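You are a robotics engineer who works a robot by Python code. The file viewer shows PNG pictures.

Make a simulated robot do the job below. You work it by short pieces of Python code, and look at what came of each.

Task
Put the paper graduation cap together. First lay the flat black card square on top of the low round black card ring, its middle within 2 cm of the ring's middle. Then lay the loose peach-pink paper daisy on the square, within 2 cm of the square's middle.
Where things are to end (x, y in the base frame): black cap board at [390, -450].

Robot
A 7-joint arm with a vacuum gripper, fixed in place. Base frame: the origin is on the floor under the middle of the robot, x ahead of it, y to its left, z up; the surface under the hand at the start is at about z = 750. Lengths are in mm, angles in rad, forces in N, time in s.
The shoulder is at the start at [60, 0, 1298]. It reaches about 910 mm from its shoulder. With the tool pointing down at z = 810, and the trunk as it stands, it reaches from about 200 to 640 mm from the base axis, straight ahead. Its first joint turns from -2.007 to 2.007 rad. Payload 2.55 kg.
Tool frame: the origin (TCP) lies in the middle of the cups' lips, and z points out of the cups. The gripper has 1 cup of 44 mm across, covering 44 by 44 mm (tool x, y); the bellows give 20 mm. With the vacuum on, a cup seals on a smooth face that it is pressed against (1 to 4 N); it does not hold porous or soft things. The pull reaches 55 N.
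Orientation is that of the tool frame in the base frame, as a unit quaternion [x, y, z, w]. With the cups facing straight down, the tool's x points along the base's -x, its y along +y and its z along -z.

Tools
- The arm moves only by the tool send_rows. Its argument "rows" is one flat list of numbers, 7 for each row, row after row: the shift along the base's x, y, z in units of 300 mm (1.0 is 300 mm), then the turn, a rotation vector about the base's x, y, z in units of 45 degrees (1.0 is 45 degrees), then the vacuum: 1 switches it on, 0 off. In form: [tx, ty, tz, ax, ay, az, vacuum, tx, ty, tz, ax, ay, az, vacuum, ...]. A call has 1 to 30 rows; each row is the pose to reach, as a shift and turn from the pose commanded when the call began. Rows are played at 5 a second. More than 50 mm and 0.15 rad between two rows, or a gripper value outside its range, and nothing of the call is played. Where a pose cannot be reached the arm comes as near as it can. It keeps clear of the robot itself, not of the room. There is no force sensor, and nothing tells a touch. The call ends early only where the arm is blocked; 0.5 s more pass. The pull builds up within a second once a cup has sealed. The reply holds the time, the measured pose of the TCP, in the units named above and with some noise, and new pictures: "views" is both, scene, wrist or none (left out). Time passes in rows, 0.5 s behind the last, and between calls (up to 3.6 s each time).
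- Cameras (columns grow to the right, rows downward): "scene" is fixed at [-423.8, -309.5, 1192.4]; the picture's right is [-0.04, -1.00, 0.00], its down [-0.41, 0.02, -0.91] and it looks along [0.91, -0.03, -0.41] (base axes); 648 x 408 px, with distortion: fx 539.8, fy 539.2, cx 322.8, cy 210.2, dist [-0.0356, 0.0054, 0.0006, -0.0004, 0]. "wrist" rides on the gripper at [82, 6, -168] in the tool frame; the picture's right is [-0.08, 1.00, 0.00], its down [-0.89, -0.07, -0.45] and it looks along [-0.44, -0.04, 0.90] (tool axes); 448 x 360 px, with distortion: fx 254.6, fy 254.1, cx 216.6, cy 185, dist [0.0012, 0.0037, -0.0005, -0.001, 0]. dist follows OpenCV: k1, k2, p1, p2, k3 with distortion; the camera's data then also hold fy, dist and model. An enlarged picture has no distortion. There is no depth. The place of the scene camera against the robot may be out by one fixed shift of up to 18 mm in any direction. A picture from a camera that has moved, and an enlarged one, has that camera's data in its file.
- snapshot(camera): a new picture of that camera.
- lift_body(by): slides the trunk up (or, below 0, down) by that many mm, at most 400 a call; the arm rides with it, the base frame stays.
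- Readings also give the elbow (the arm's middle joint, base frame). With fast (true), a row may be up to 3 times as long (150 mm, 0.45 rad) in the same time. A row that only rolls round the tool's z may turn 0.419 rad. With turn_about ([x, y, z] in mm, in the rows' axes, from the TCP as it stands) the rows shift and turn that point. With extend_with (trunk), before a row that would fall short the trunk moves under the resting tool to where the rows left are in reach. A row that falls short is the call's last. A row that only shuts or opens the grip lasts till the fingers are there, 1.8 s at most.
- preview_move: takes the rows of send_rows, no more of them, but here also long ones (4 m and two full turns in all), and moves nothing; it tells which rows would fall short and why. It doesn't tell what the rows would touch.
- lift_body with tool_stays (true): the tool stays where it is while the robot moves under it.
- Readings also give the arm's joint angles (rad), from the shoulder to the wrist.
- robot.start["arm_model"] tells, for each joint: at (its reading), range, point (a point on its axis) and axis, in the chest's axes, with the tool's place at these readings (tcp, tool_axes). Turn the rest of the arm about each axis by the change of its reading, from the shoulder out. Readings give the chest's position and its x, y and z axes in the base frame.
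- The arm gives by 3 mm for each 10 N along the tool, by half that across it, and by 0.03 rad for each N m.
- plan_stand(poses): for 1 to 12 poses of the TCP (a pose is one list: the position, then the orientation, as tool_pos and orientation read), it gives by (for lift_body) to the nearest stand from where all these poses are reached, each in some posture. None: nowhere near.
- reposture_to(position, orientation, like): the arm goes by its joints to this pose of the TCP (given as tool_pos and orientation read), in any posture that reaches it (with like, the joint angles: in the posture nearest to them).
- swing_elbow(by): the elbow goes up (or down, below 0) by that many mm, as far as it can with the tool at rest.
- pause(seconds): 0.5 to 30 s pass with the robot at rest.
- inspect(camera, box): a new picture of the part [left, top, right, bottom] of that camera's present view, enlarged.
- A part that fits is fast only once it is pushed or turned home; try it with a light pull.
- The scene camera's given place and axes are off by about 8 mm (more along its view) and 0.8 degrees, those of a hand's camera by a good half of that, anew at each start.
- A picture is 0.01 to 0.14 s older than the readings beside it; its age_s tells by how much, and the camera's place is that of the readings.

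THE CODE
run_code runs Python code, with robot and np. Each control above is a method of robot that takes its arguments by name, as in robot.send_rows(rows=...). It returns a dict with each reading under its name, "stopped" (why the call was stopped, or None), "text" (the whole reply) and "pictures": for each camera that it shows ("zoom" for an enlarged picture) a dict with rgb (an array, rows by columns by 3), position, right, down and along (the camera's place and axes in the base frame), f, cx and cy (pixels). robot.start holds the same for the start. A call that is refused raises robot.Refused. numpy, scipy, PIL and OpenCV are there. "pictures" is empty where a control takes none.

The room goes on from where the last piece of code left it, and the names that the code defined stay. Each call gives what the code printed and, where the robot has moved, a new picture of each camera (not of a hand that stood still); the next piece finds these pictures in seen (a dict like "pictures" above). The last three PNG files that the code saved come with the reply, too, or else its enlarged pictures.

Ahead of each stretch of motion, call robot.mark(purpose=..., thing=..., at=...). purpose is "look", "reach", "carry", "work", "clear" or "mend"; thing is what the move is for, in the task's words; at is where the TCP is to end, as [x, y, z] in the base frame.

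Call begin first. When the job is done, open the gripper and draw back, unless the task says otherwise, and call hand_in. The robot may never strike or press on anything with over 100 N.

Request:
begin()

```text
The code runs in /workdir/runs/start0.
t: 0.0
tool_pos: [283.0, -349.7, 962.4]
orientation: [0.0, 1.0, -0.001, 0.0]
joint angles: [1.005, 0.419, 0.644, 1.527, 0.0, 0.552, -1.005]
elbow: [176.6, -185.8, 1486.5]
trunk travel left (down, up): [-850.0, 140.0]
chest position: [0.8, -0.3, 1297.5]
chest axes: [[1.0, -0.0004, -0.0002], [0.0004, 1.0, 0.0004], [0.0002, -0.0004, 1.0]]
at 0 s; pictures: scene, wrist
```

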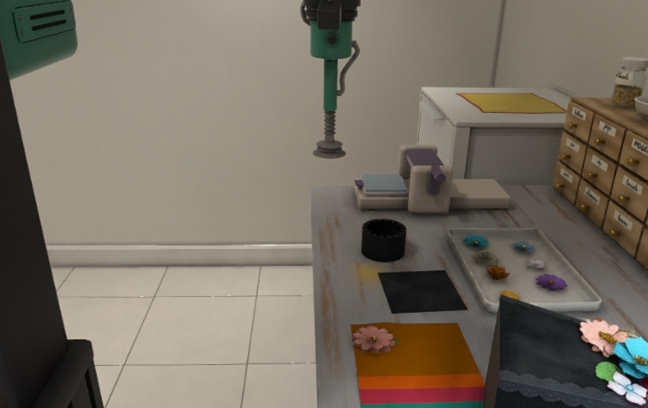

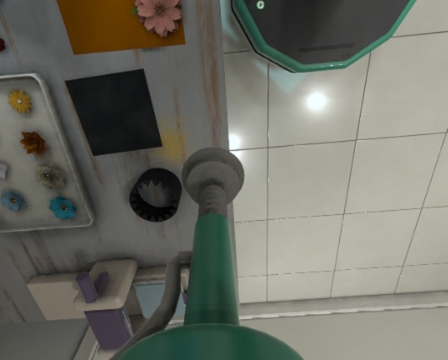

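```python
from PIL import Image
import cv2, json
print(robot.start.keys())
for k,v in robot.start.items():
    if k not in('pictures',): print(k, v)
for k,p in robot.start['pictures'].items():
    print(k,{a:b for a,b in p.items() if a!='rgb'})
z1=robot.inspect(camera='scene',box=[335,200,485,320])
z2=robot.inspect(camera='scene',box=[335,305,425,375])
z3=robot.inspect(camera='wrist',box=[50,0,230,240])
for z in (z1,z2,z3): print({a:b for a,b in z['pictures']['zoom'].items() if a!='rgb'}, z['pictures']['zoom']['rgb'].shape)
```

```text
dict_keys(['stopped', 'text', 't', 'tool_pos', 'orientation', 'joint angles', 'elbow', 'trunk travel left (down, up)', 'chest position', 'chest axes', 'pictures', 'arm_model'])
stopped None
text t: 0.0
tool_pos: [283.0, -349.7, 962.4]
orientation: [0.0, 1.0, -0.001, 0.0]
joint angles: [1.005, 0.419, 0.644, 1.527, 0.0, 0.552, -1.005]
elbow: [176.6, -185.8, 1486.5]
trunk travel left (down, up): [-850.0, 140.0]
chest position: [0.8, -0.3, 1297.5]
chest axes: [[1.0, -0.0004, -0.0002], [0.0004, 1.0, 0.0004], [0.0002, -0.0004, 1.0]]
t 0.0
tool_pos [283.0, -349.7, 962.4]
orientation [0.0, 1.0, -0.001, 0.0]
joint angles [1.005, 0.419, 0.644, 1.527, 0.0, 0.552, -1.005]
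elbow [176.6, -185.8, 1486.5]
trunk travel left (down, up) [-850.0, 140.0]
chest position [0.8, -0.3, 1297.5]
chest axes [[1.0, -0.0004, -0.0002], [0.0004, 1.0, 0.0004], [0.0002, -0.0004, 1.0]]
arm_model {'at': [1.00514, 0.41888, 0.64438, 1.52664, 0.0, 0.5517, -1.00479], 'range': [[-1.95477, 1.95477], [-0.31416, 2.70526], [-0.45379, 1.65806], [0.03491, 2.56563], [-2.86234, 2.86234], [-2.00713, 0.95993], [-3.00197, 3.00197]], 'point': [[59.8, 0.5, -99.8], [59.7, 0.5, 0.2], [93.9, -53.3, 143.6], [176.7, -183.7, 188.6], [221.4, -254.2, 121.2], [281.9, -349.4, -61.9], [281.9, -349.5, -131.9]], 'axis': [[0.0002, -0.0004, -1.0], [0.8443, 0.5359, 0.0], [0.8443, 0.5359, 0.0], [0.8443, 0.5359, 0.0], [0.281, -0.4428, -0.8514], [0.8443, 0.5359, 0.0], [0.0002, -0.0004, -1.0]], 'slides': [False, False, False, False, False, False, False], 'tcp': [281.9, -349.5, -334.9], 'tool_axes': [[-1.0, 0.0004, -0.0002], [0.0004, 1.0, -0.0004], [0.0002, -0.0004, -1.0]]}
scene {'position': array([-423.8, -309.5, 1192.4]), 'right': array([-0.0371, -0.9993,  0.    ]), 'down': array([-0.4113,  0.0153, -0.9114]), 'along': array([ 0.9108, -0.0338, -0.4115]), 'f': 539.8, 'cx': 322.8, 'cy': 210.2, 'fy': 539.2, 'dist': array([-0.0356,  0.0054,  0.0006, -0.0004,  0.    ]), 'model': 'radial', 'age_s': 0.069}
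wrist {'position': array([ 200.3, -344.1, 1131.1]), 'right': array([ 7.940e-02,  9.968e-01, -2.000e-04]), 'down': array([ 0.893 , -0.0711,  0.4443]), 'along': array([ 0.4429, -0.0355, -0.8959]), 'f': 254.6, 'cx': 216.6, 'cy': 185.0, 'fy': 254.1, 'dist': array([ 0.0012,  0.0037, -0.0005, -0.001 ,  0.    ]), 'model': 'radial', 'age_s': 0.076}
{'position': array([-423.8, -309.5, 1192.4]), 'right': array([-0.0371, -0.9993,  0.    ]), 'down': array([-0.4113,  0.0153, -0.9114]), 'along': array([ 0.9108, -0.0338, -0.4115]), 'f': 1836.1, 'cx': 25.9, 'cy': 34.9, 'age_s': 0.069} (411, 648, 3)
{'position': array([-423.8, -309.5, 1192.4]), 'right': array([-0.0371, -0.9993,  0.    ]), 'down': array([-0.4113,  0.0153, -0.9114]), 'along': array([ 0.9108, -0.0338, -0.4115]), 'f': 3136.8, 'cx': -10.0, 'cy': -552.0, 'age_s': 0.069} (411, 648, 3)
{'position': array([ 200.3, -344.1, 1131.1]), 'right': array([ 7.940e-02,  9.968e-01, -2.000e-04]), 'down': array([ 0.893 , -0.0711,  0.4443]), 'along': array([ 0.4429, -0.0355, -0.8959]), 'f': 380.2, 'cx': 337.8, 'cy': 276.0, 'age_s': 0.076} (358, 448, 3)
at 0 s; pictures: 002_zoom.png, 003_zoom.png, 004_zoom.png
```

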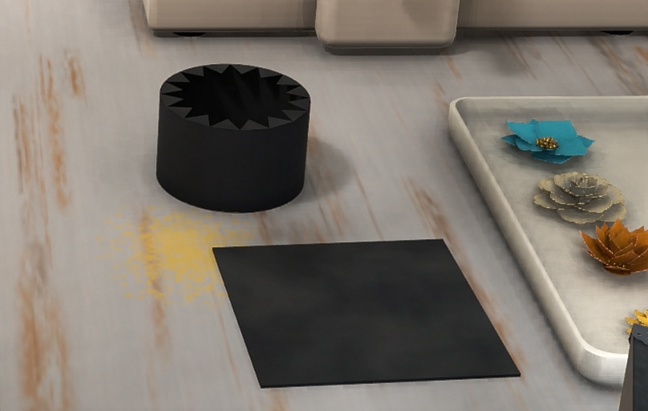

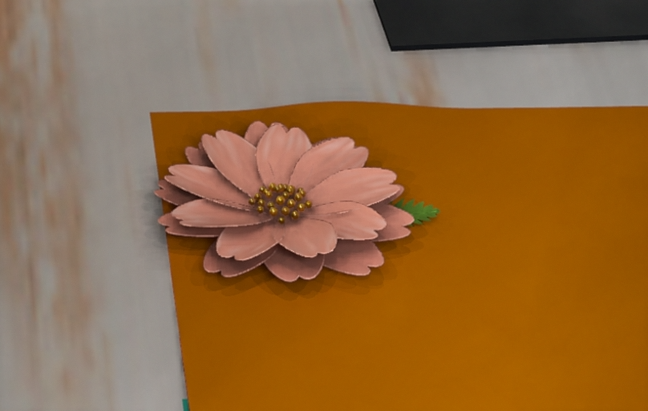

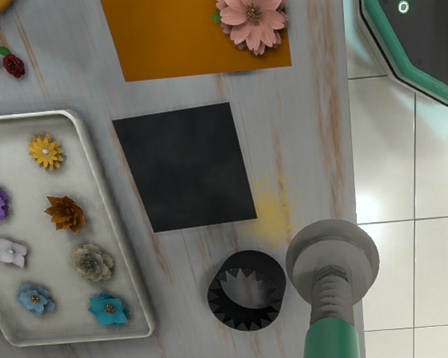

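```python
def ray(p,u,v):
    if 'dist' in p and p.get('dist') is not None:
        K=np.array([[p['f'],0,p['cx']],[0,p.get('fy',p['f']),p['cy']],[0,0,1.]])
        x,y=cv2.undistortPoints(np.array([[[u,v]]],float),K,np.array(p['dist'],float))[0,0]
    else:
        x=(u-p['cx'])/p['f']; y=(v-p['cy'])/p['f']
    d=np.array(p['along'])+x*np.array(p['right'])+y*np.array(p['down'])
    return np.array(p['position'],float), d/np.linalg.norm(d)
def onz(p,u,v,z):
    o,d=ray(p,u,v); return o+d*(z-o[2])/d[2]
def proj(p,P):
    q=np.array(P,float)-p['position']
    x,y,z=q@p['right'],q@p['down'],q@p['along']
    if 'dist' in p:
        K=np.array([[p['f'],0,p['cx']],[0,p.get('fy',p['f']),p['cy']],[0,0,1.]])
        return cv2.projectPoints(np.array([[x,y,z]]),np.zeros(3),np.zeros(3),K,np.array(p['dist'],float))[0][0,0]
    return np.array([p['cx']+p['f']*x/z,p['cy']+p['f']*y/z])
def tri(obs):
    A=np.zeros((3,3));b=np.zeros(3)
    rs=[ray(*o) for o in obs]
    for o,d in rs:
        M=np.eye(3)-np.outer(d,d);A+=M;b+=M@o
    P=np.linalg.solve(A,b)
    return P,[float(np.linalg.norm(np.cross(P-o,d))) for o,d in rs]
def zoom(cam,box): return robot.inspect(camera=cam,box=box)['pictures']['zoom']
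def save(p,name,s=2,gamma=1.0):
    im=p['rgb'] if isinstance(p,dict) else p
    im=(255*(im/255.)**gamma).astype(np.uint8)
    Image.fromarray(im).resize((int(im.shape[1]*s),int(im.shape[0]*s)),Image.BICUBIC).save(name)
S1=z1['pictures']['zoom'];S2=z2['pictures']['zoom'];W0=z3['pictures']['zoom']
Wa=zoom('wrist',[55,60,175,165]); Wb=zoom('wrist',[115,158,195,230]); Wc=zoom('wrist',[115,0,200,60])
save(Wa,'a.png',2,0.7);save(Wb,'b.png',2,0.6);save(Wc,'c.png',2)
for p in (Wa,Wb,Wc): print(p['f'],p['cx'],p['cy'],p['rgb'].shape)
sc=[(212.5,247.5),(443,239),(520,374),(261,386)]
wc=[(257,218),(154,232),(112,120),(229,102)]
for a,b in zip(sc,wc):
    print(tri([(S1,*a),(W0,*b)]), onz(S1,*a,751),onz(W0,*b,751))
```

```text
868.1 569.1 426.2 (358, 448, 3)
1265.4 529.7 134.1 (358, 448, 3)
1344.1 534.6 985.7 (358, 448, 3)
(array([ 314.57963156, -430.79599934,  749.72331302]), [6.702002213051458, 6.7020022130514665]) [ 309.89366058 -423.54511512  751.        ] [ 314.60880165 -437.38323924  751.        ]
(array([ 320.07040331, -540.64072048,  750.56619335]), [7.052959588956851, 7.052959588956566]) [ 313.56024596 -532.52498312  751.        ] [ 321.15319134 -548.41295266  751.        ]
(array([ 210.37792944, -546.65525851,  750.43784145]), [7.61638311774588, 7.616383117745894]) [ 204.13625689 -537.79594737  751.        ] [ 210.64348508 -555.05156339  751.        ]
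(array([ 204.31530533, -436.89006908,  749.46459689]), [7.038900410616976, 7.038900410617011]) [ 199.66893417 -429.18110544  751.        ] [ 204.27452381 -443.76418644  751.        ]
at 0 s; pictures: a.png, b.png, c.png
```

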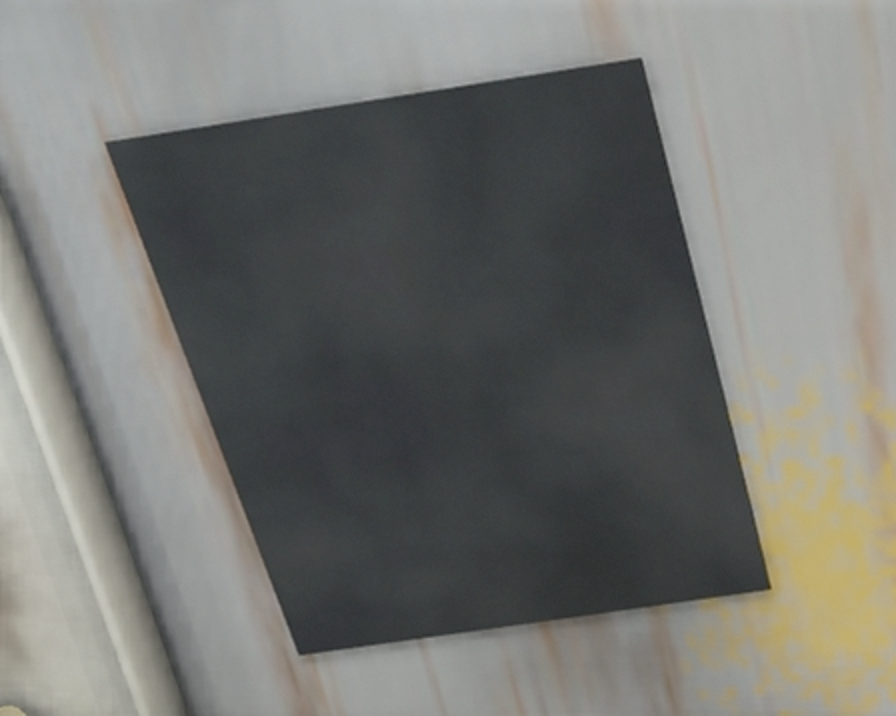

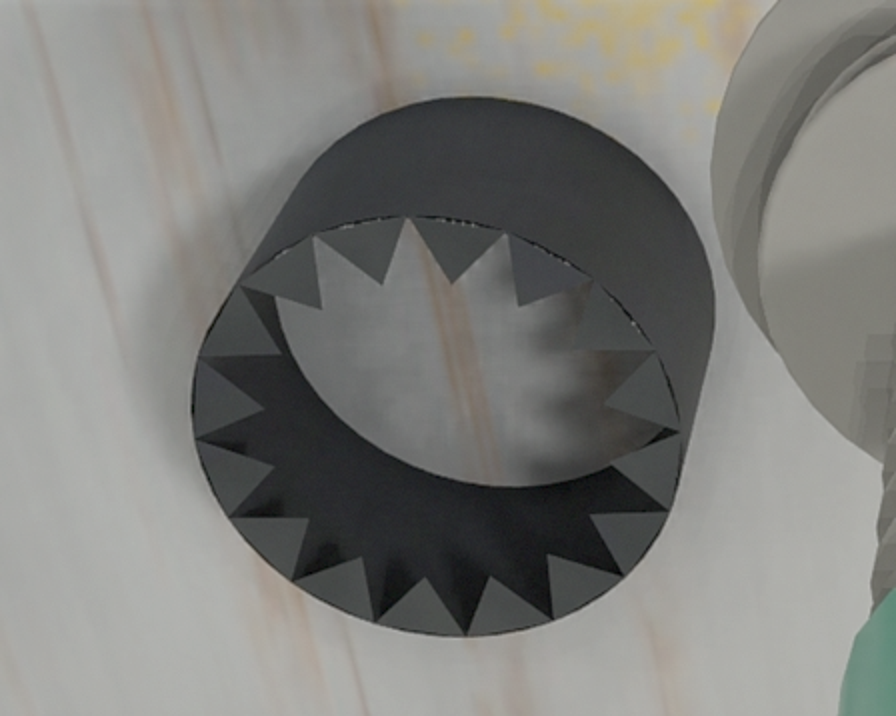

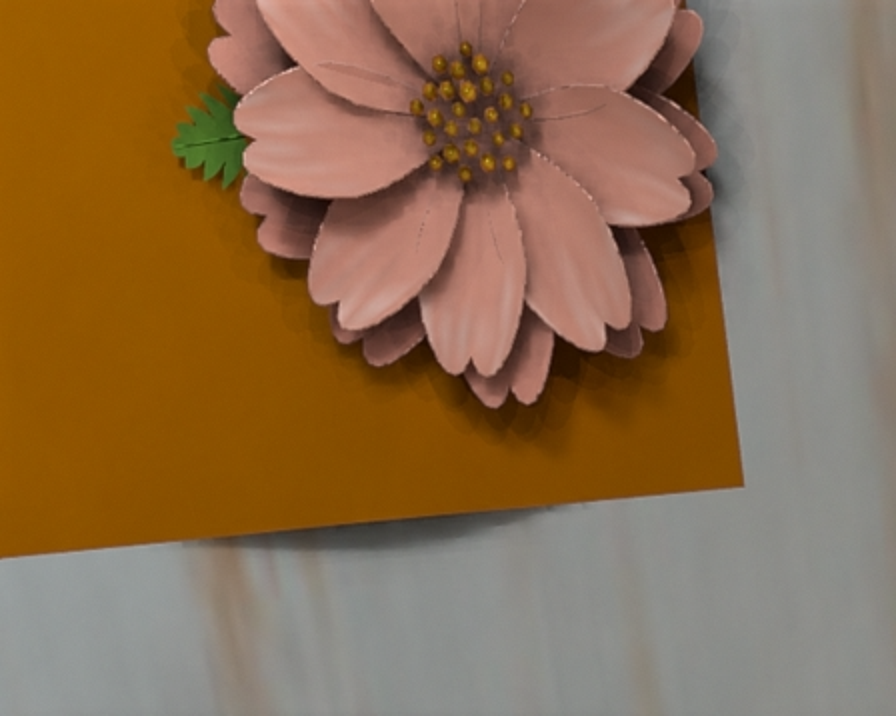

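```python
from scipy.optimize import least_squares
def h(p,s=2): return [((u+.5)/s-.5,(v+.5)/s-.5) for u,v in p]
def circ(P):
    P=np.array(P)[:,:2]
    r=least_squares(lambda c:np.linalg.norm(P-c[:2],axis=1)-c[2],[*P.mean(0),30]); return r.x.round(1),r.fun.std().round(2)
top=h([(408,217),(506,233),(593,281),(655,351),(680,432),(668,511),(622,575),(551,620),(466,636),(375,622),(293,580),(231,517),(196,439),(199,356),(241,286),(315,236)])
bot=h([(480,97),(600,130),(690,220),(716,310),(340,142),(280,320),(330,418),(420,472),(510,487),(600,470)])
print('bot',circ([onz(Wb,*q,750) for q in bot]))
for z in (780,785,790,795,800): print(z,circ([onz(Wb,*q,z) for q in top]))
sq=h([(770,589),(300,655),(106,142),(641,58)])
Q=np.array([onz(Wa,*q,751.5) for q in sq]);print(Q,Q.mean(0),[np.linalg.norm(Q[i]-Q[i-1]) for i in range(4)])
for z in (755,760,765,770): print(z,onz(Wc,*h([(472,112)])[0],z),onz(S2,280,201,z))
print(tri([(Wc,*h([(472,112)])[0]),(S2,280,201)]))
Sr=zoom('scene',[352,210,418,268]); save(Sr,'a.png',2,0.6)
Sd=zoom('scene',[345,315,410,362]); save(Sd,'b.png',2,0.9)
Sf=zoom('scene',[470,270,648,408]); save(Sf,'c.png',2,0.9)
```

```text
bot (array([ 387.1, -455.1,   37.2]), np.float64(0.45))
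780 (array([ 395.6, -459.6,   38.6]), np.float64(0.18))
785 (array([ 392.8, -458. ,   38.1]), np.float64(0.17))
790 (array([ 390. , -456.3,   37.5]), np.float64(0.17))
795 (array([ 387.2, -454.7,   37. ]), np.float64(0.17))
800 (array([ 384.4, -453. ,   36.4]), np.float64(0.17))
[[ 314.68698034 -437.23714922  751.5       ]
 [ 321.72922642 -548.21571125  751.5       ]
 [ 210.87643375 -555.18792406  751.5       ]
 [ 204.19833968 -443.79160949  751.5       ]] [ 262.87274505 -496.1080985   751.5       ] [np.float64(110.6828833448019), np.float64(111.20177363551133), np.float64(111.07183889672241), np.float64(111.59630746737636)]
755 [ 140.09963886 -409.0949637   755.        ] [ 137.37075679 -394.5208463   755.        ]
760 [ 140.89996272 -408.23089878  760.        ] [ 130.95591046 -393.54895734  760.        ]
765 [ 141.70028659 -407.36683385  765.        ] [ 124.54106414 -392.57706838  765.        ]
770 [ 142.50061045 -406.50276892  770.        ] [ 118.12621781 -391.60517942  770.        ]
(array([ 140.23041052, -402.0187818 ,  753.92393352]), [7.156865150852262, 7.156865150852359])
at 0 s; pictures: a.png, b.png, c.png
```

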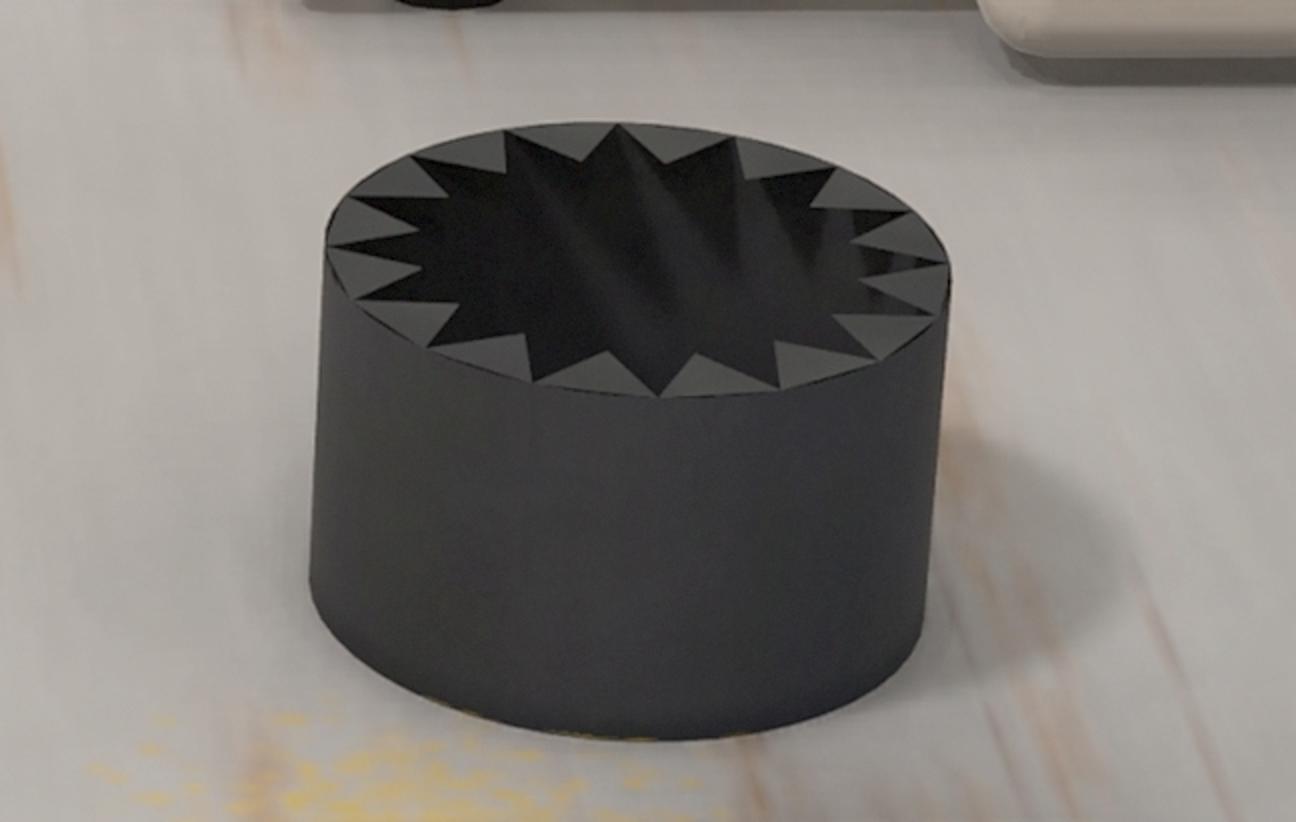

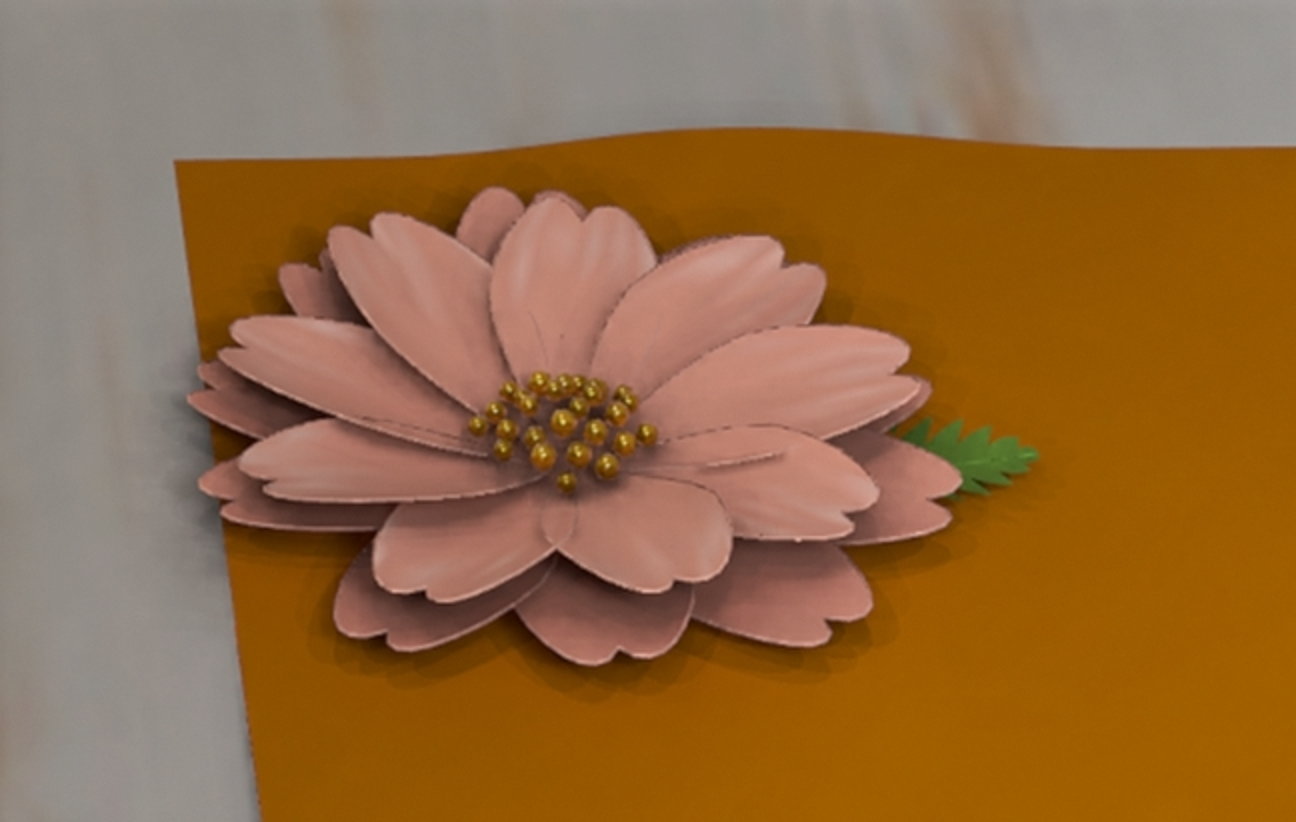

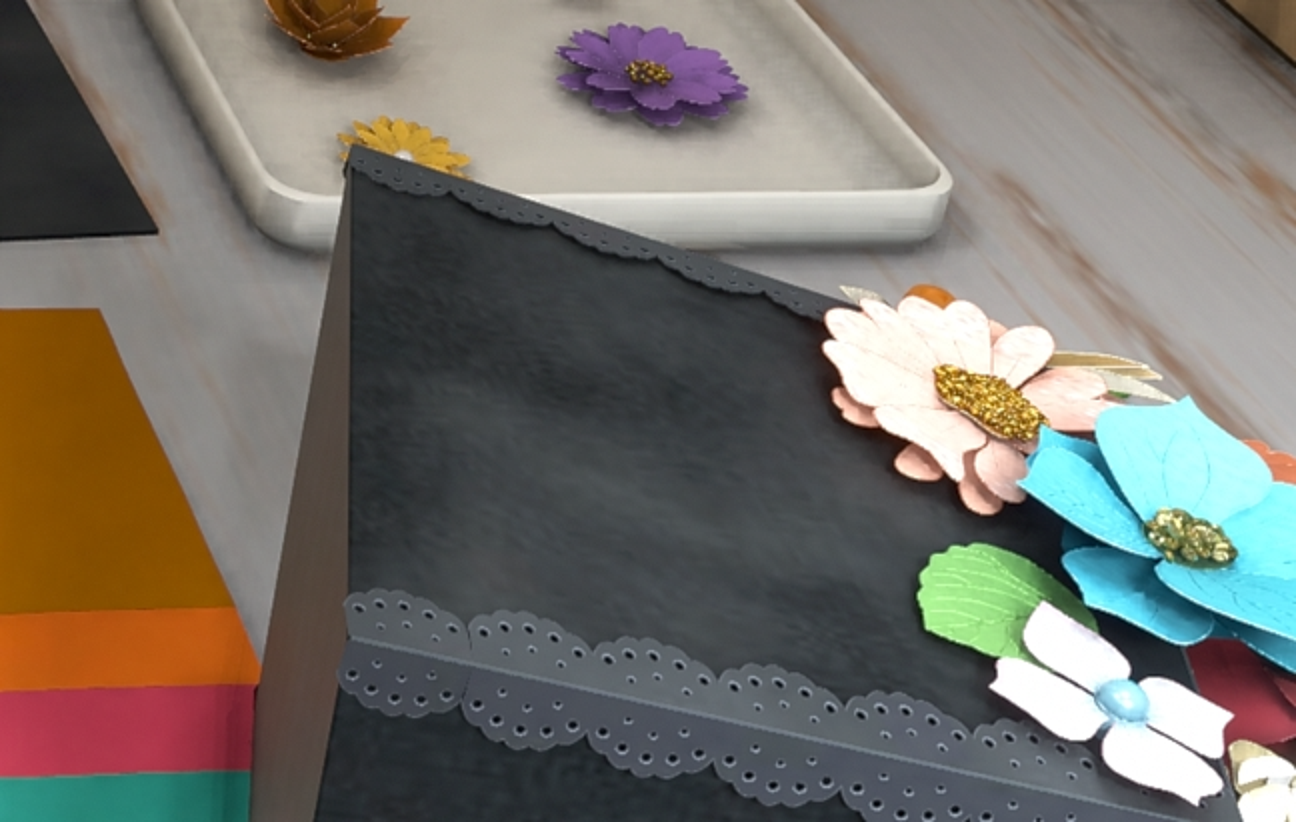

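```python
Sc=zoom('scene',[296,120,366,170]); Wcup=zoom('wrist',[172,135,256,215])
tcp=np.array(robot.start['tool_pos'])
def draw(p,pts,name,s=2,gamma=1.0):
    im=(255*(p['rgb']/255.)**gamma).astype(np.uint8)
    im=cv2.resize(im,None,fx=s,fy=s,interpolation=cv2.INTER_CUBIC)
    for P in pts:
        u,v=proj(p,P); cv2.circle(im,(int((u+.5)*s),int((v+.5)*s)),2,(255,0,0),-1)
    Image.fromarray(im).save(name)
def ringpts(c,r,n=36): return [np.array(c)+r*np.array([np.cos(a),np.sin(a),0]) for a in np.linspace(0,2*np.pi,n,endpoint=False)]
draw(Sc,ringpts(tcp,22)+[tcp],'a.png');draw(Wcup,ringpts(tcp,22)+[tcp],'b.png')
for tgt in ([262,-493,745],[390,-450,790],[140,-405,750]):
    d=(np.array(tgt)-tcp)/300
    print(robot.preview_move(rows=[*d,0,0,0,0])['text'])
```

```text
every row is in reach
every row is in reach
every row is in reach
at 0 s; pictures: scene, wrist, a.png, b.png
```

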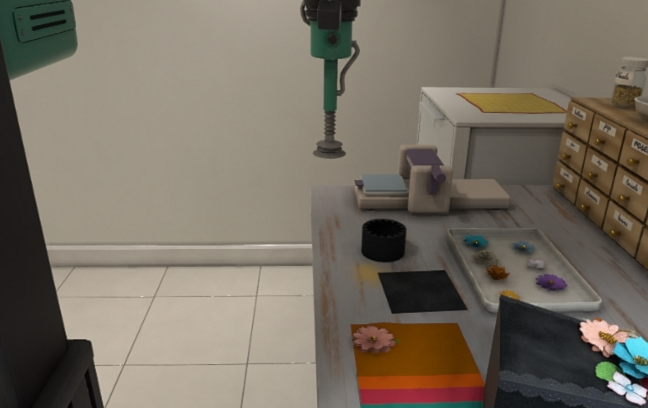

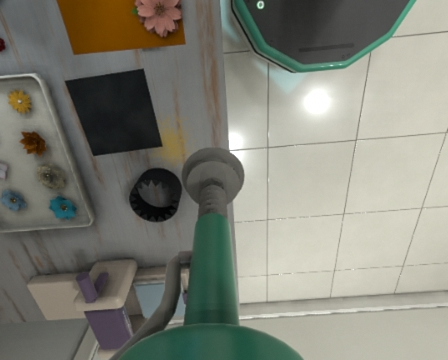

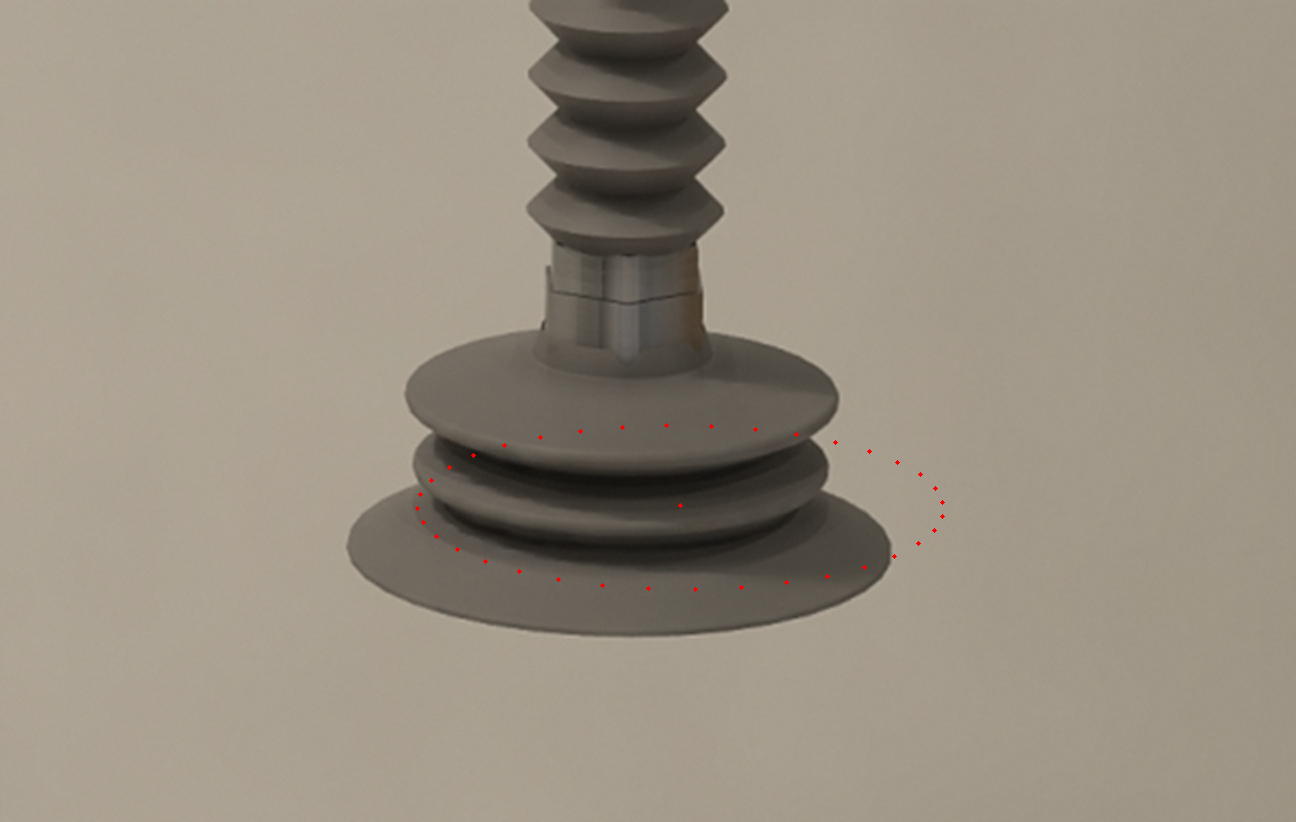

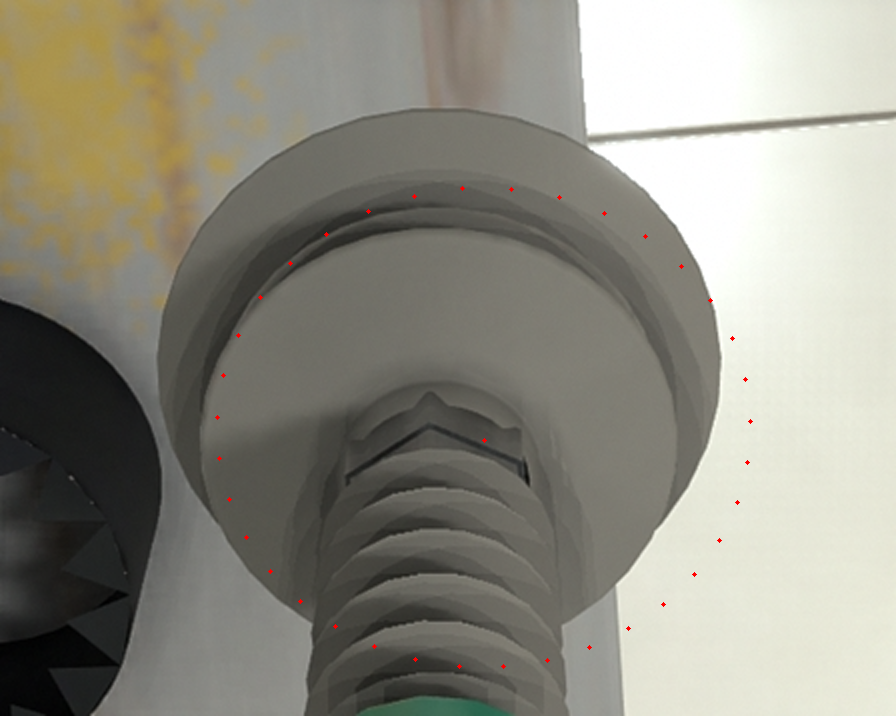

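```python
from scipy.spatial.transform import Rotation as Rot
def corr(p,c,kind):
    R=np.array([p['right'],p['down'],p['along']],float).T
    q=dict(p); R2=R@Rot.from_rotvec(c[3:6]).as_matrix()
    q['position']=np.array(p['position'])+R@c[:3]
    q['right'],q['down'],q['along']=R2.T
    return q
OBS=[] # (kind, pic, what, data)
OBS+= [('w',Wa,'sq',sq),('s',S1,'sq',sc),('w',Wb,'rtop',top),('w',Wb,'rbot',bot)]
OBS+= [('s',Sr,'rtop',h([(618,123),(735,137),(837,167),(912,212),(948,263),(937,315),(880,360),(780,388),(659,398),(533,382),(427,347),(354,300),(326,246),(349,196),(411,156),(504,130)])),
       ('s',Sr,'rbot',h([(310,585),(350,652),(450,708),(560,735),(660,741),(780,728),(880,685),(921,630)]))]
cupw=h([(158,360),(180,262),(250,175),(350,122),(440,108),(540,124),(640,185),(700,270),(720,360),(700,465),(640,560),(240,560),(180,460)])
cups=h([(347,545),(380,586),(480,621),(620,636),(760,623),(860,589),(891,550),(860,510),(385,503)])
OBS+= [('w',Wcup,('cup',tcp),cupw),('s',Sc,('cup',tcp),cups)]
OBS+= [('w',Wc,'daisy',h([(468,91)])),('s',Sd,'daisy',h([(562,420)]))]
def unpack(x): return dict(w=x[:6],s=x[6:12],tz=x[12],sq=x[13:17],ring=x[17:21],cr=x[21],daisy=x[22:25])
def res(x):
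    U=unpack(x);r=[]
    r+=list(U['w'][:3]/4)+list(U['w'][3:]/0.006)+list(U['s'][:3]/10)+list(U['s'][3:]/0.01)+[(U['tz']-750)/5,(U['cr']-22.3)/0.5]
    for k,p,w,d in OBS:
        q=corr(p,U[k],k); sg=0.4
        if w=='sq':
            cx,cy,a,L=U['sq']
            for i,uv in enumerate(d):
                if uv is None: continue
                an=a+np.pi/4-i*np.pi/2
                r+=list((onz(q,*uv,U['tz']+1.5)[:2]-np.array([cx+L/2**.5*np.cos(an),cy+L/2**.5*np.sin(an)]))/0.6)
        elif w in('rtop','rbot'):
            z=U['tz']+(U['ring'][3] if w=='rtop' else 0)
            r+=[(np.linalg.norm(onz(q,*uv,z)[:2]-U['ring'][:2])-U['ring'][2])/1.0 for uv in d]
        elif w=='daisy':
            o,dd=ray(q,*d[0]); r+=list(np.cross(U['daisy']-o,dd)/0.5)
        elif w[0]=='cup':
            r+=[(np.linalg.norm(onz(q,*uv,w[1][2])[:2]-w[1][:2])-U['cr'])/1.0 for uv in d]
    return np.array(r)
x0=np.r_[np.zeros(12),750,263,-493,0.06,110,389,-452,37,45,22.3,140,-405,757]
def fit():
    global X,U
    s=least_squares(res,x0,x_scale='jac');X=s.x;U=unpack(X)
    sd=unpack(np.sqrt(np.diag(np.linalg.inv(s.jac.T@s.jac))))
    np.set_printoptions(suppress=True,precision=3)
    for k in U: print(k,np.round(U[k],3),'+-',np.round(sd[k],3))
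    print('cost',s.cost,len(s.fun))
fit()
```

```text
w [ 2.481  4.498  4.207 -0.     0.006  0.006] +- [0.831 0.96  2.186 0.005 0.004 0.005]
s [ 5.751 -4.666  1.918 -0.002  0.001 -0.012] +- [3.763 2.204 7.251 0.003 0.005 0.003]
tz 747.876 +- 2.498
sq [ 268.825 -490.85     0.057  110.81 ] +- [1.612 1.629 0.006 1.128]
ring [ 393.06  -450.298   36.952   45.398] +- [2.133 1.338 0.404 0.549]
cr 22.746 +- 0.287
daisy [ 144.807 -403.517  755.313] +- [1.878 1.17  2.506]
cost 7.024036448923582 108
at 0 s; pictures: none, as the robot has not moved
```

```python
from scipy.interpolate import CubicSpline
CMD=np.array([283.,-350.,962.5])
def bez(pts,n=200):
    pts=np.array(pts,float);t=np.linspace(0,1,n)[:,None,None]
    P=np.repeat(pts[None],n,0)
    while P.shape[1]>1: P=P[:,:-1]*(1-t)+P[:,1:]*t
    return P[:,0]
def timed(path,vmax=40):
    s=np.r_[0,np.cumsum(np.linalg.norm(np.diff(path,axis=0),axis=1))]
    n=max(2,int(np.ceil(s[-1]*1.5/vmax)))
    t=np.arange(1,n+1)/n; u=(3*t**2-2*t**3)*s[-1]
    return np.array([np.interp(u,s,path[:,i]) for i in range(3)]).T
def play(P,vac,views='both'):
    global CMD,last
    vac=np.broadcast_to(vac,(len(P),))
    rows=[]
    for p,v in zip(P,vac): rows+=[*((np.array(p)-CMD)/300),0,0,0,float(v)]
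    last=robot.send_rows(rows=[float(a) for a in rows],views=views)
    CMD=np.array(P[-1],float)
    print(last['text'],'\nstopped:',last['stopped'],'CMD',CMD)
    return last
robot.mark(purpose='reach',thing='black card square',at=[268,-491,747])
r=play(timed(bez([CMD,[272,-455,920],[268,-491,860],[268,-491,790]])),0)
W1=r['pictures']['wrist']; T1=np.array(r['tool_pos'])
W1z=zoom('wrist',[110,90,320,290]); save(W1z,'a.png',2,0.7)
S3=zoom('scene',[345,205,495,325]); save(S3,'b.png',2,0.7)
```

```text
t: 2.8
tool_pos: [267.6, -490.6, 789.8]
orientation: [0.001, 1.0, -0.001, 0.0]
joint angles: [1.169, 1.306, 0.387, 0.756, 0.0, 0.691, -1.169]
elbow: [179.0, -279.3, 1286.5]
joints allow a turn about the tool's z of: [4.189, -1.745]
trunk travel left (down, up): [-850.0, 140.0]
chest position: [0.2, -1.6, 1297.3]
chest axes: [[1.0, 0.0, -0.0002], [0.0, 1.0, 0.0011], [0.0002, -0.0011, 1.0]] 
stopped: None CMD [ 268. -491.  790.]
at 3 s; pictures: scene, wrist, a.png, b.png
```

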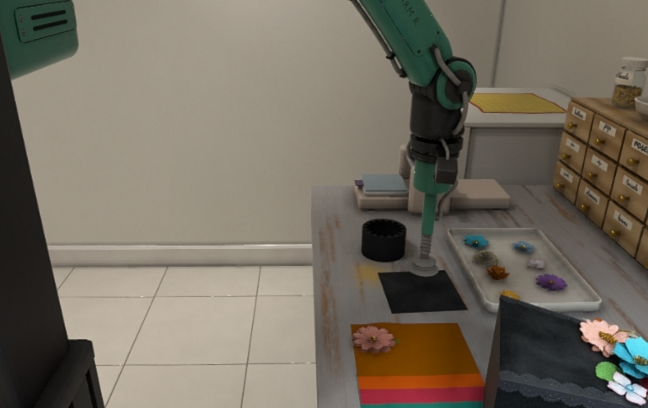

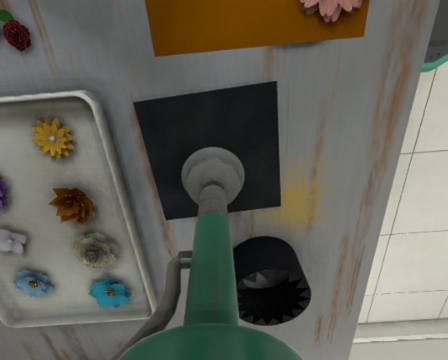

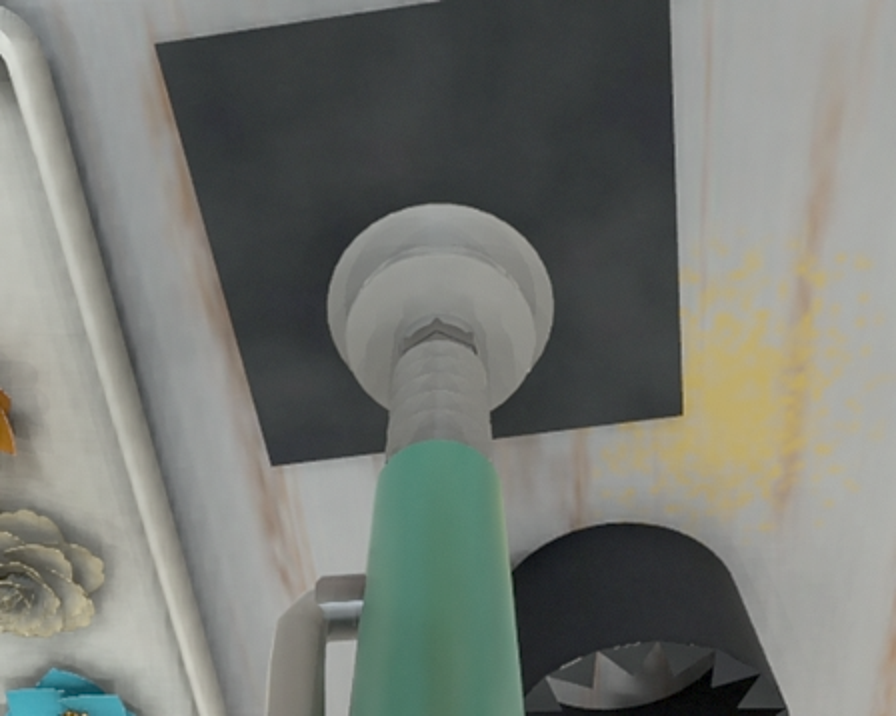

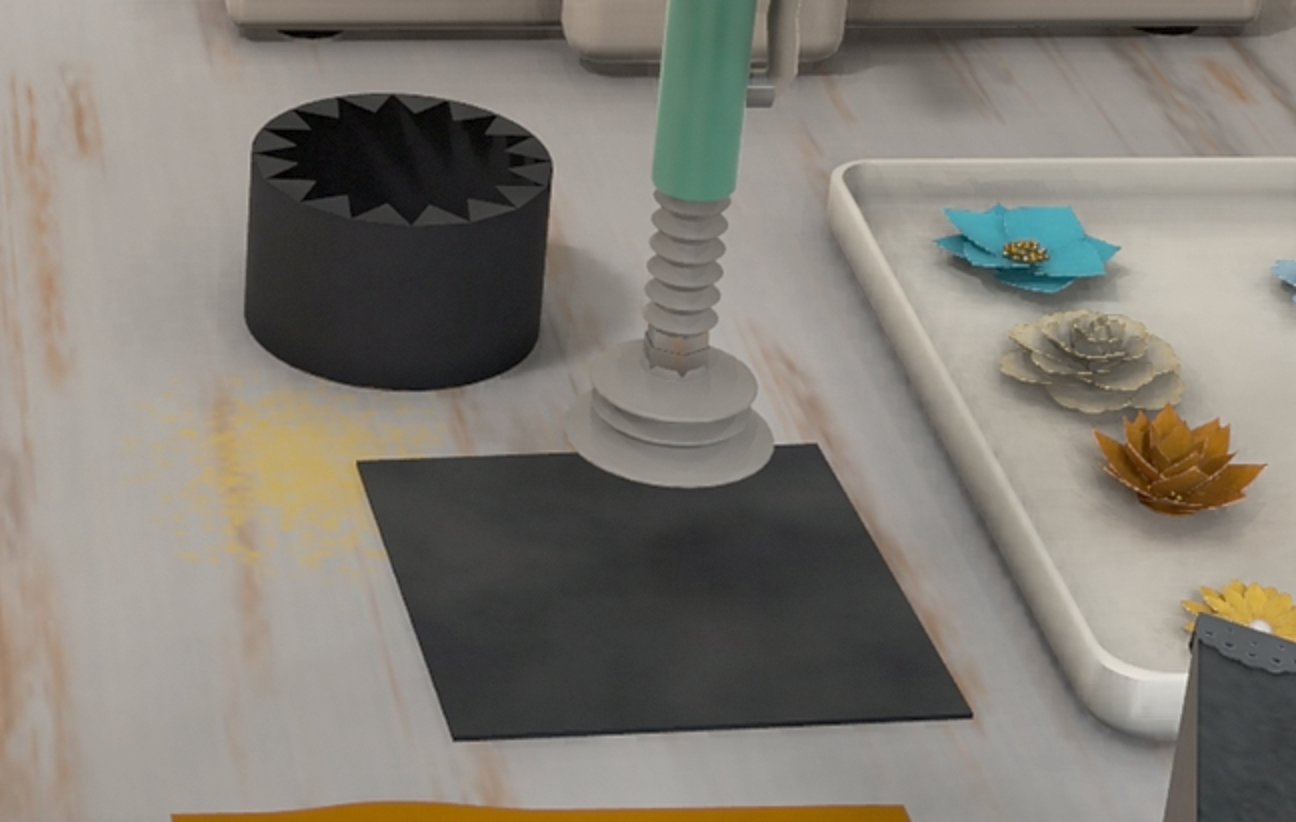

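```python
W1a=zoom('wrist',[125,72,295,228]); save(W1a,'a.png',2,0.7)
W1b=zoom('wrist',[222,228,322,332]); save(W1b,'b.png',2,0.6)
W1c=zoom('wrist',[290,0,380,55]); save(W1c,'c.png',2,0.9)
```

```text
at 3 s; pictures: a.png, b.png, c.png
```

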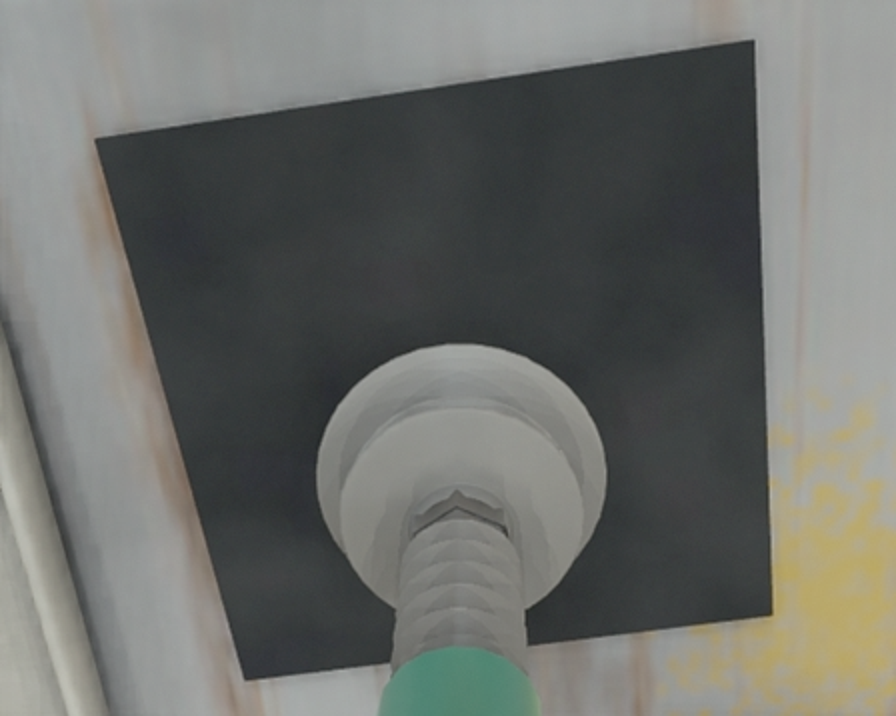

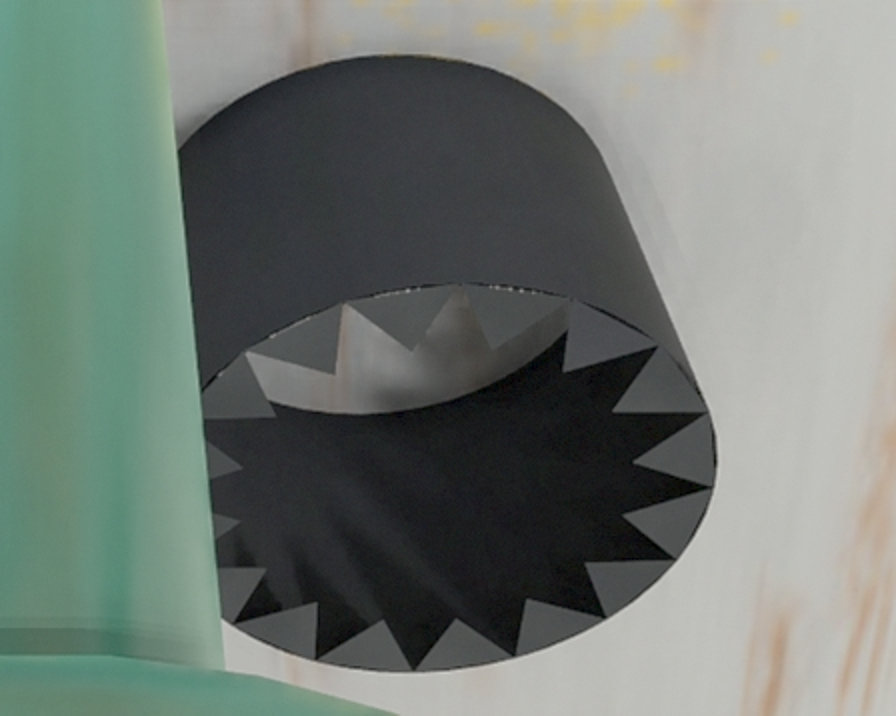

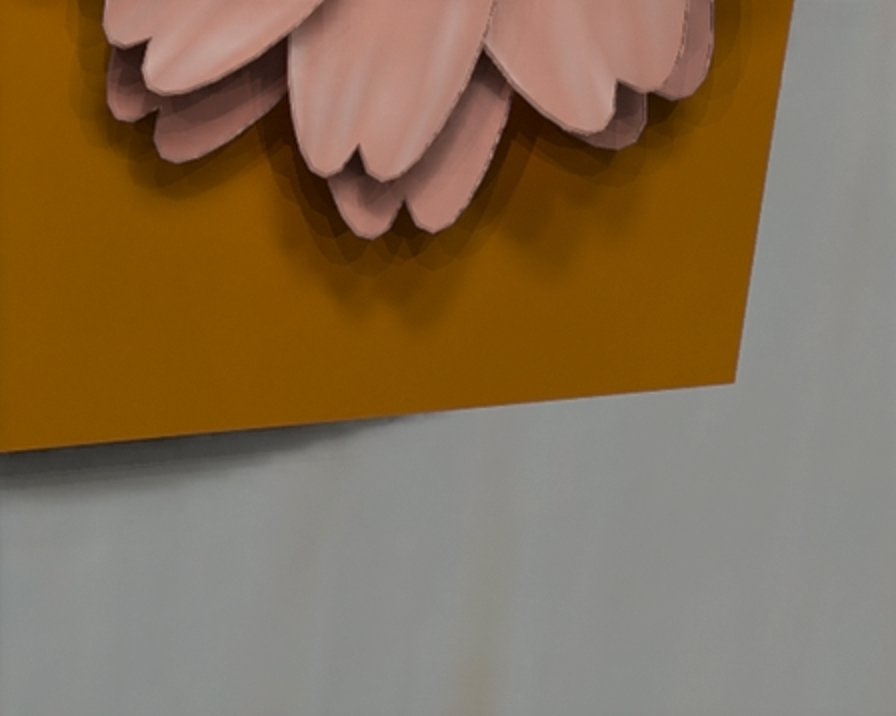

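```python
OBS+=[('w',W1a,'sq',h([(773,615),(245,680),(95,139),(754,40)])),
      ('w',W1b,'rtop',h([(246,351),(344,302),(462,284),(573,298),(658,345),(708,413),(712,487),(677,558),(605,618),(514,656),(415,671),(315,660),(232,624)])),
      ('w',W1b,'rbot',h([(200,130),(300,72),(400,55),(500,72),(580,122),(300,408),(380,413),(480,390)])),
      ('s',S3,('cup',T1),h([(566,428),(580,455),(620,477),(680,488),(735,480),(765,461),(774,440)]))]
fit()
cW=lambda p:corr(p,U['w'],'w'); cS=lambda p:corr(p,U['s'],'s')
for a,b,c in [((472,358),(359,146),(581,221)),((511,391),(405,200),(527,205)),((744,487),(735,382),(175,161)),((339,301),(150,39),(781,270)),((606,326),(617,80),(372,235))]:
    print(tri([(cW(Wc),*h([a])[0]),(cW(W1c),*h([b])[0]),(cS(Sd),*h([c])[0])]))
```

```text
w [ 1.692  3.527  7.443 -0.004  0.009  0.   ] +- [0.582 0.641 0.97  0.003 0.002 0.003]
s [10.105 -6.655  8.807 -0.003 -0.005 -0.013] +- [3.256 1.905 1.884 0.003 0.004 0.002]
tz 748.731 +- 0.685
sq [ 271.135 -489.677    0.063  109.651] +- [0.723 0.38  0.004 0.34 ]
ring [ 393.952 -448.817   36.658   44.991] +- [0.882 0.628 0.163 0.276]
cr 22.409 +- 0.211
daisy [ 147.803 -403.925  756.119] +- [0.998 0.644 0.993]
cost 12.027820734705152 144
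(array([ 173.881, -408.396,  754.537]), [0.3419204928702989, 0.3173740419167101, 0.1570364197966229])
(array([ 177.271, -404.595,  753.527]), [0.1175797238892376, 0.14994871460246206, 0.12468092570317847])
(array([ 189.306, -378.447,  749.052]), [0.3079775574952503, 0.2701257676599627, 0.21408067422392152])
(array([ 167.055, -422.824,  755.01 ]), [0.3457719970110489, 0.33515802012218, 0.06069970330521904])
(array([ 171.744, -392.092,  754.894]), [0.20343613364953073, 0.25768862856342517, 0.22376263402373195])
at 3 s; pictures: none, as the robot has not moved
```

```python
robot.mark(purpose='reach',thing='black card square',at=[271,-490,746])
P=[[269.5,-490.5,779],[271,-490,764],[271,-490,753],[271,-490,748],[271,-490,746]]
r=play(P,[0,0,0,1,1])
S4=zoom('scene',[375,245,475,320]); save(S4,'a.png',2,0.7)
W2=zoom('wrist',[105,80,315,260]); save(W2,'b.png',2,0.7)
```

```text
t: 4.0
tool_pos: [270.2, -487.6, 751.2]
orientation: [0.001, 1.0, -0.002, 0.0]
joint angles: [1.162, 1.487, 0.319, 0.628, -0.003, 0.705, -1.159]
elbow: [179.1, -275.1, 1240.4]
joints allow a turn about the tool's z of: [4.014, -1.745]
trunk travel left (down, up): [-850.0, 140.0]
chest position: [-2.9, 2.9, 1298.1]
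chest axes: [[1.0, 0.0, 0.0017], [0.0, 1.0, -0.0024], [-0.0017, 0.0024, 1.0]] 
stopped: None CMD [ 271. -490.  746.]
at 4 s; pictures: scene, wrist, a.png, b.png
```

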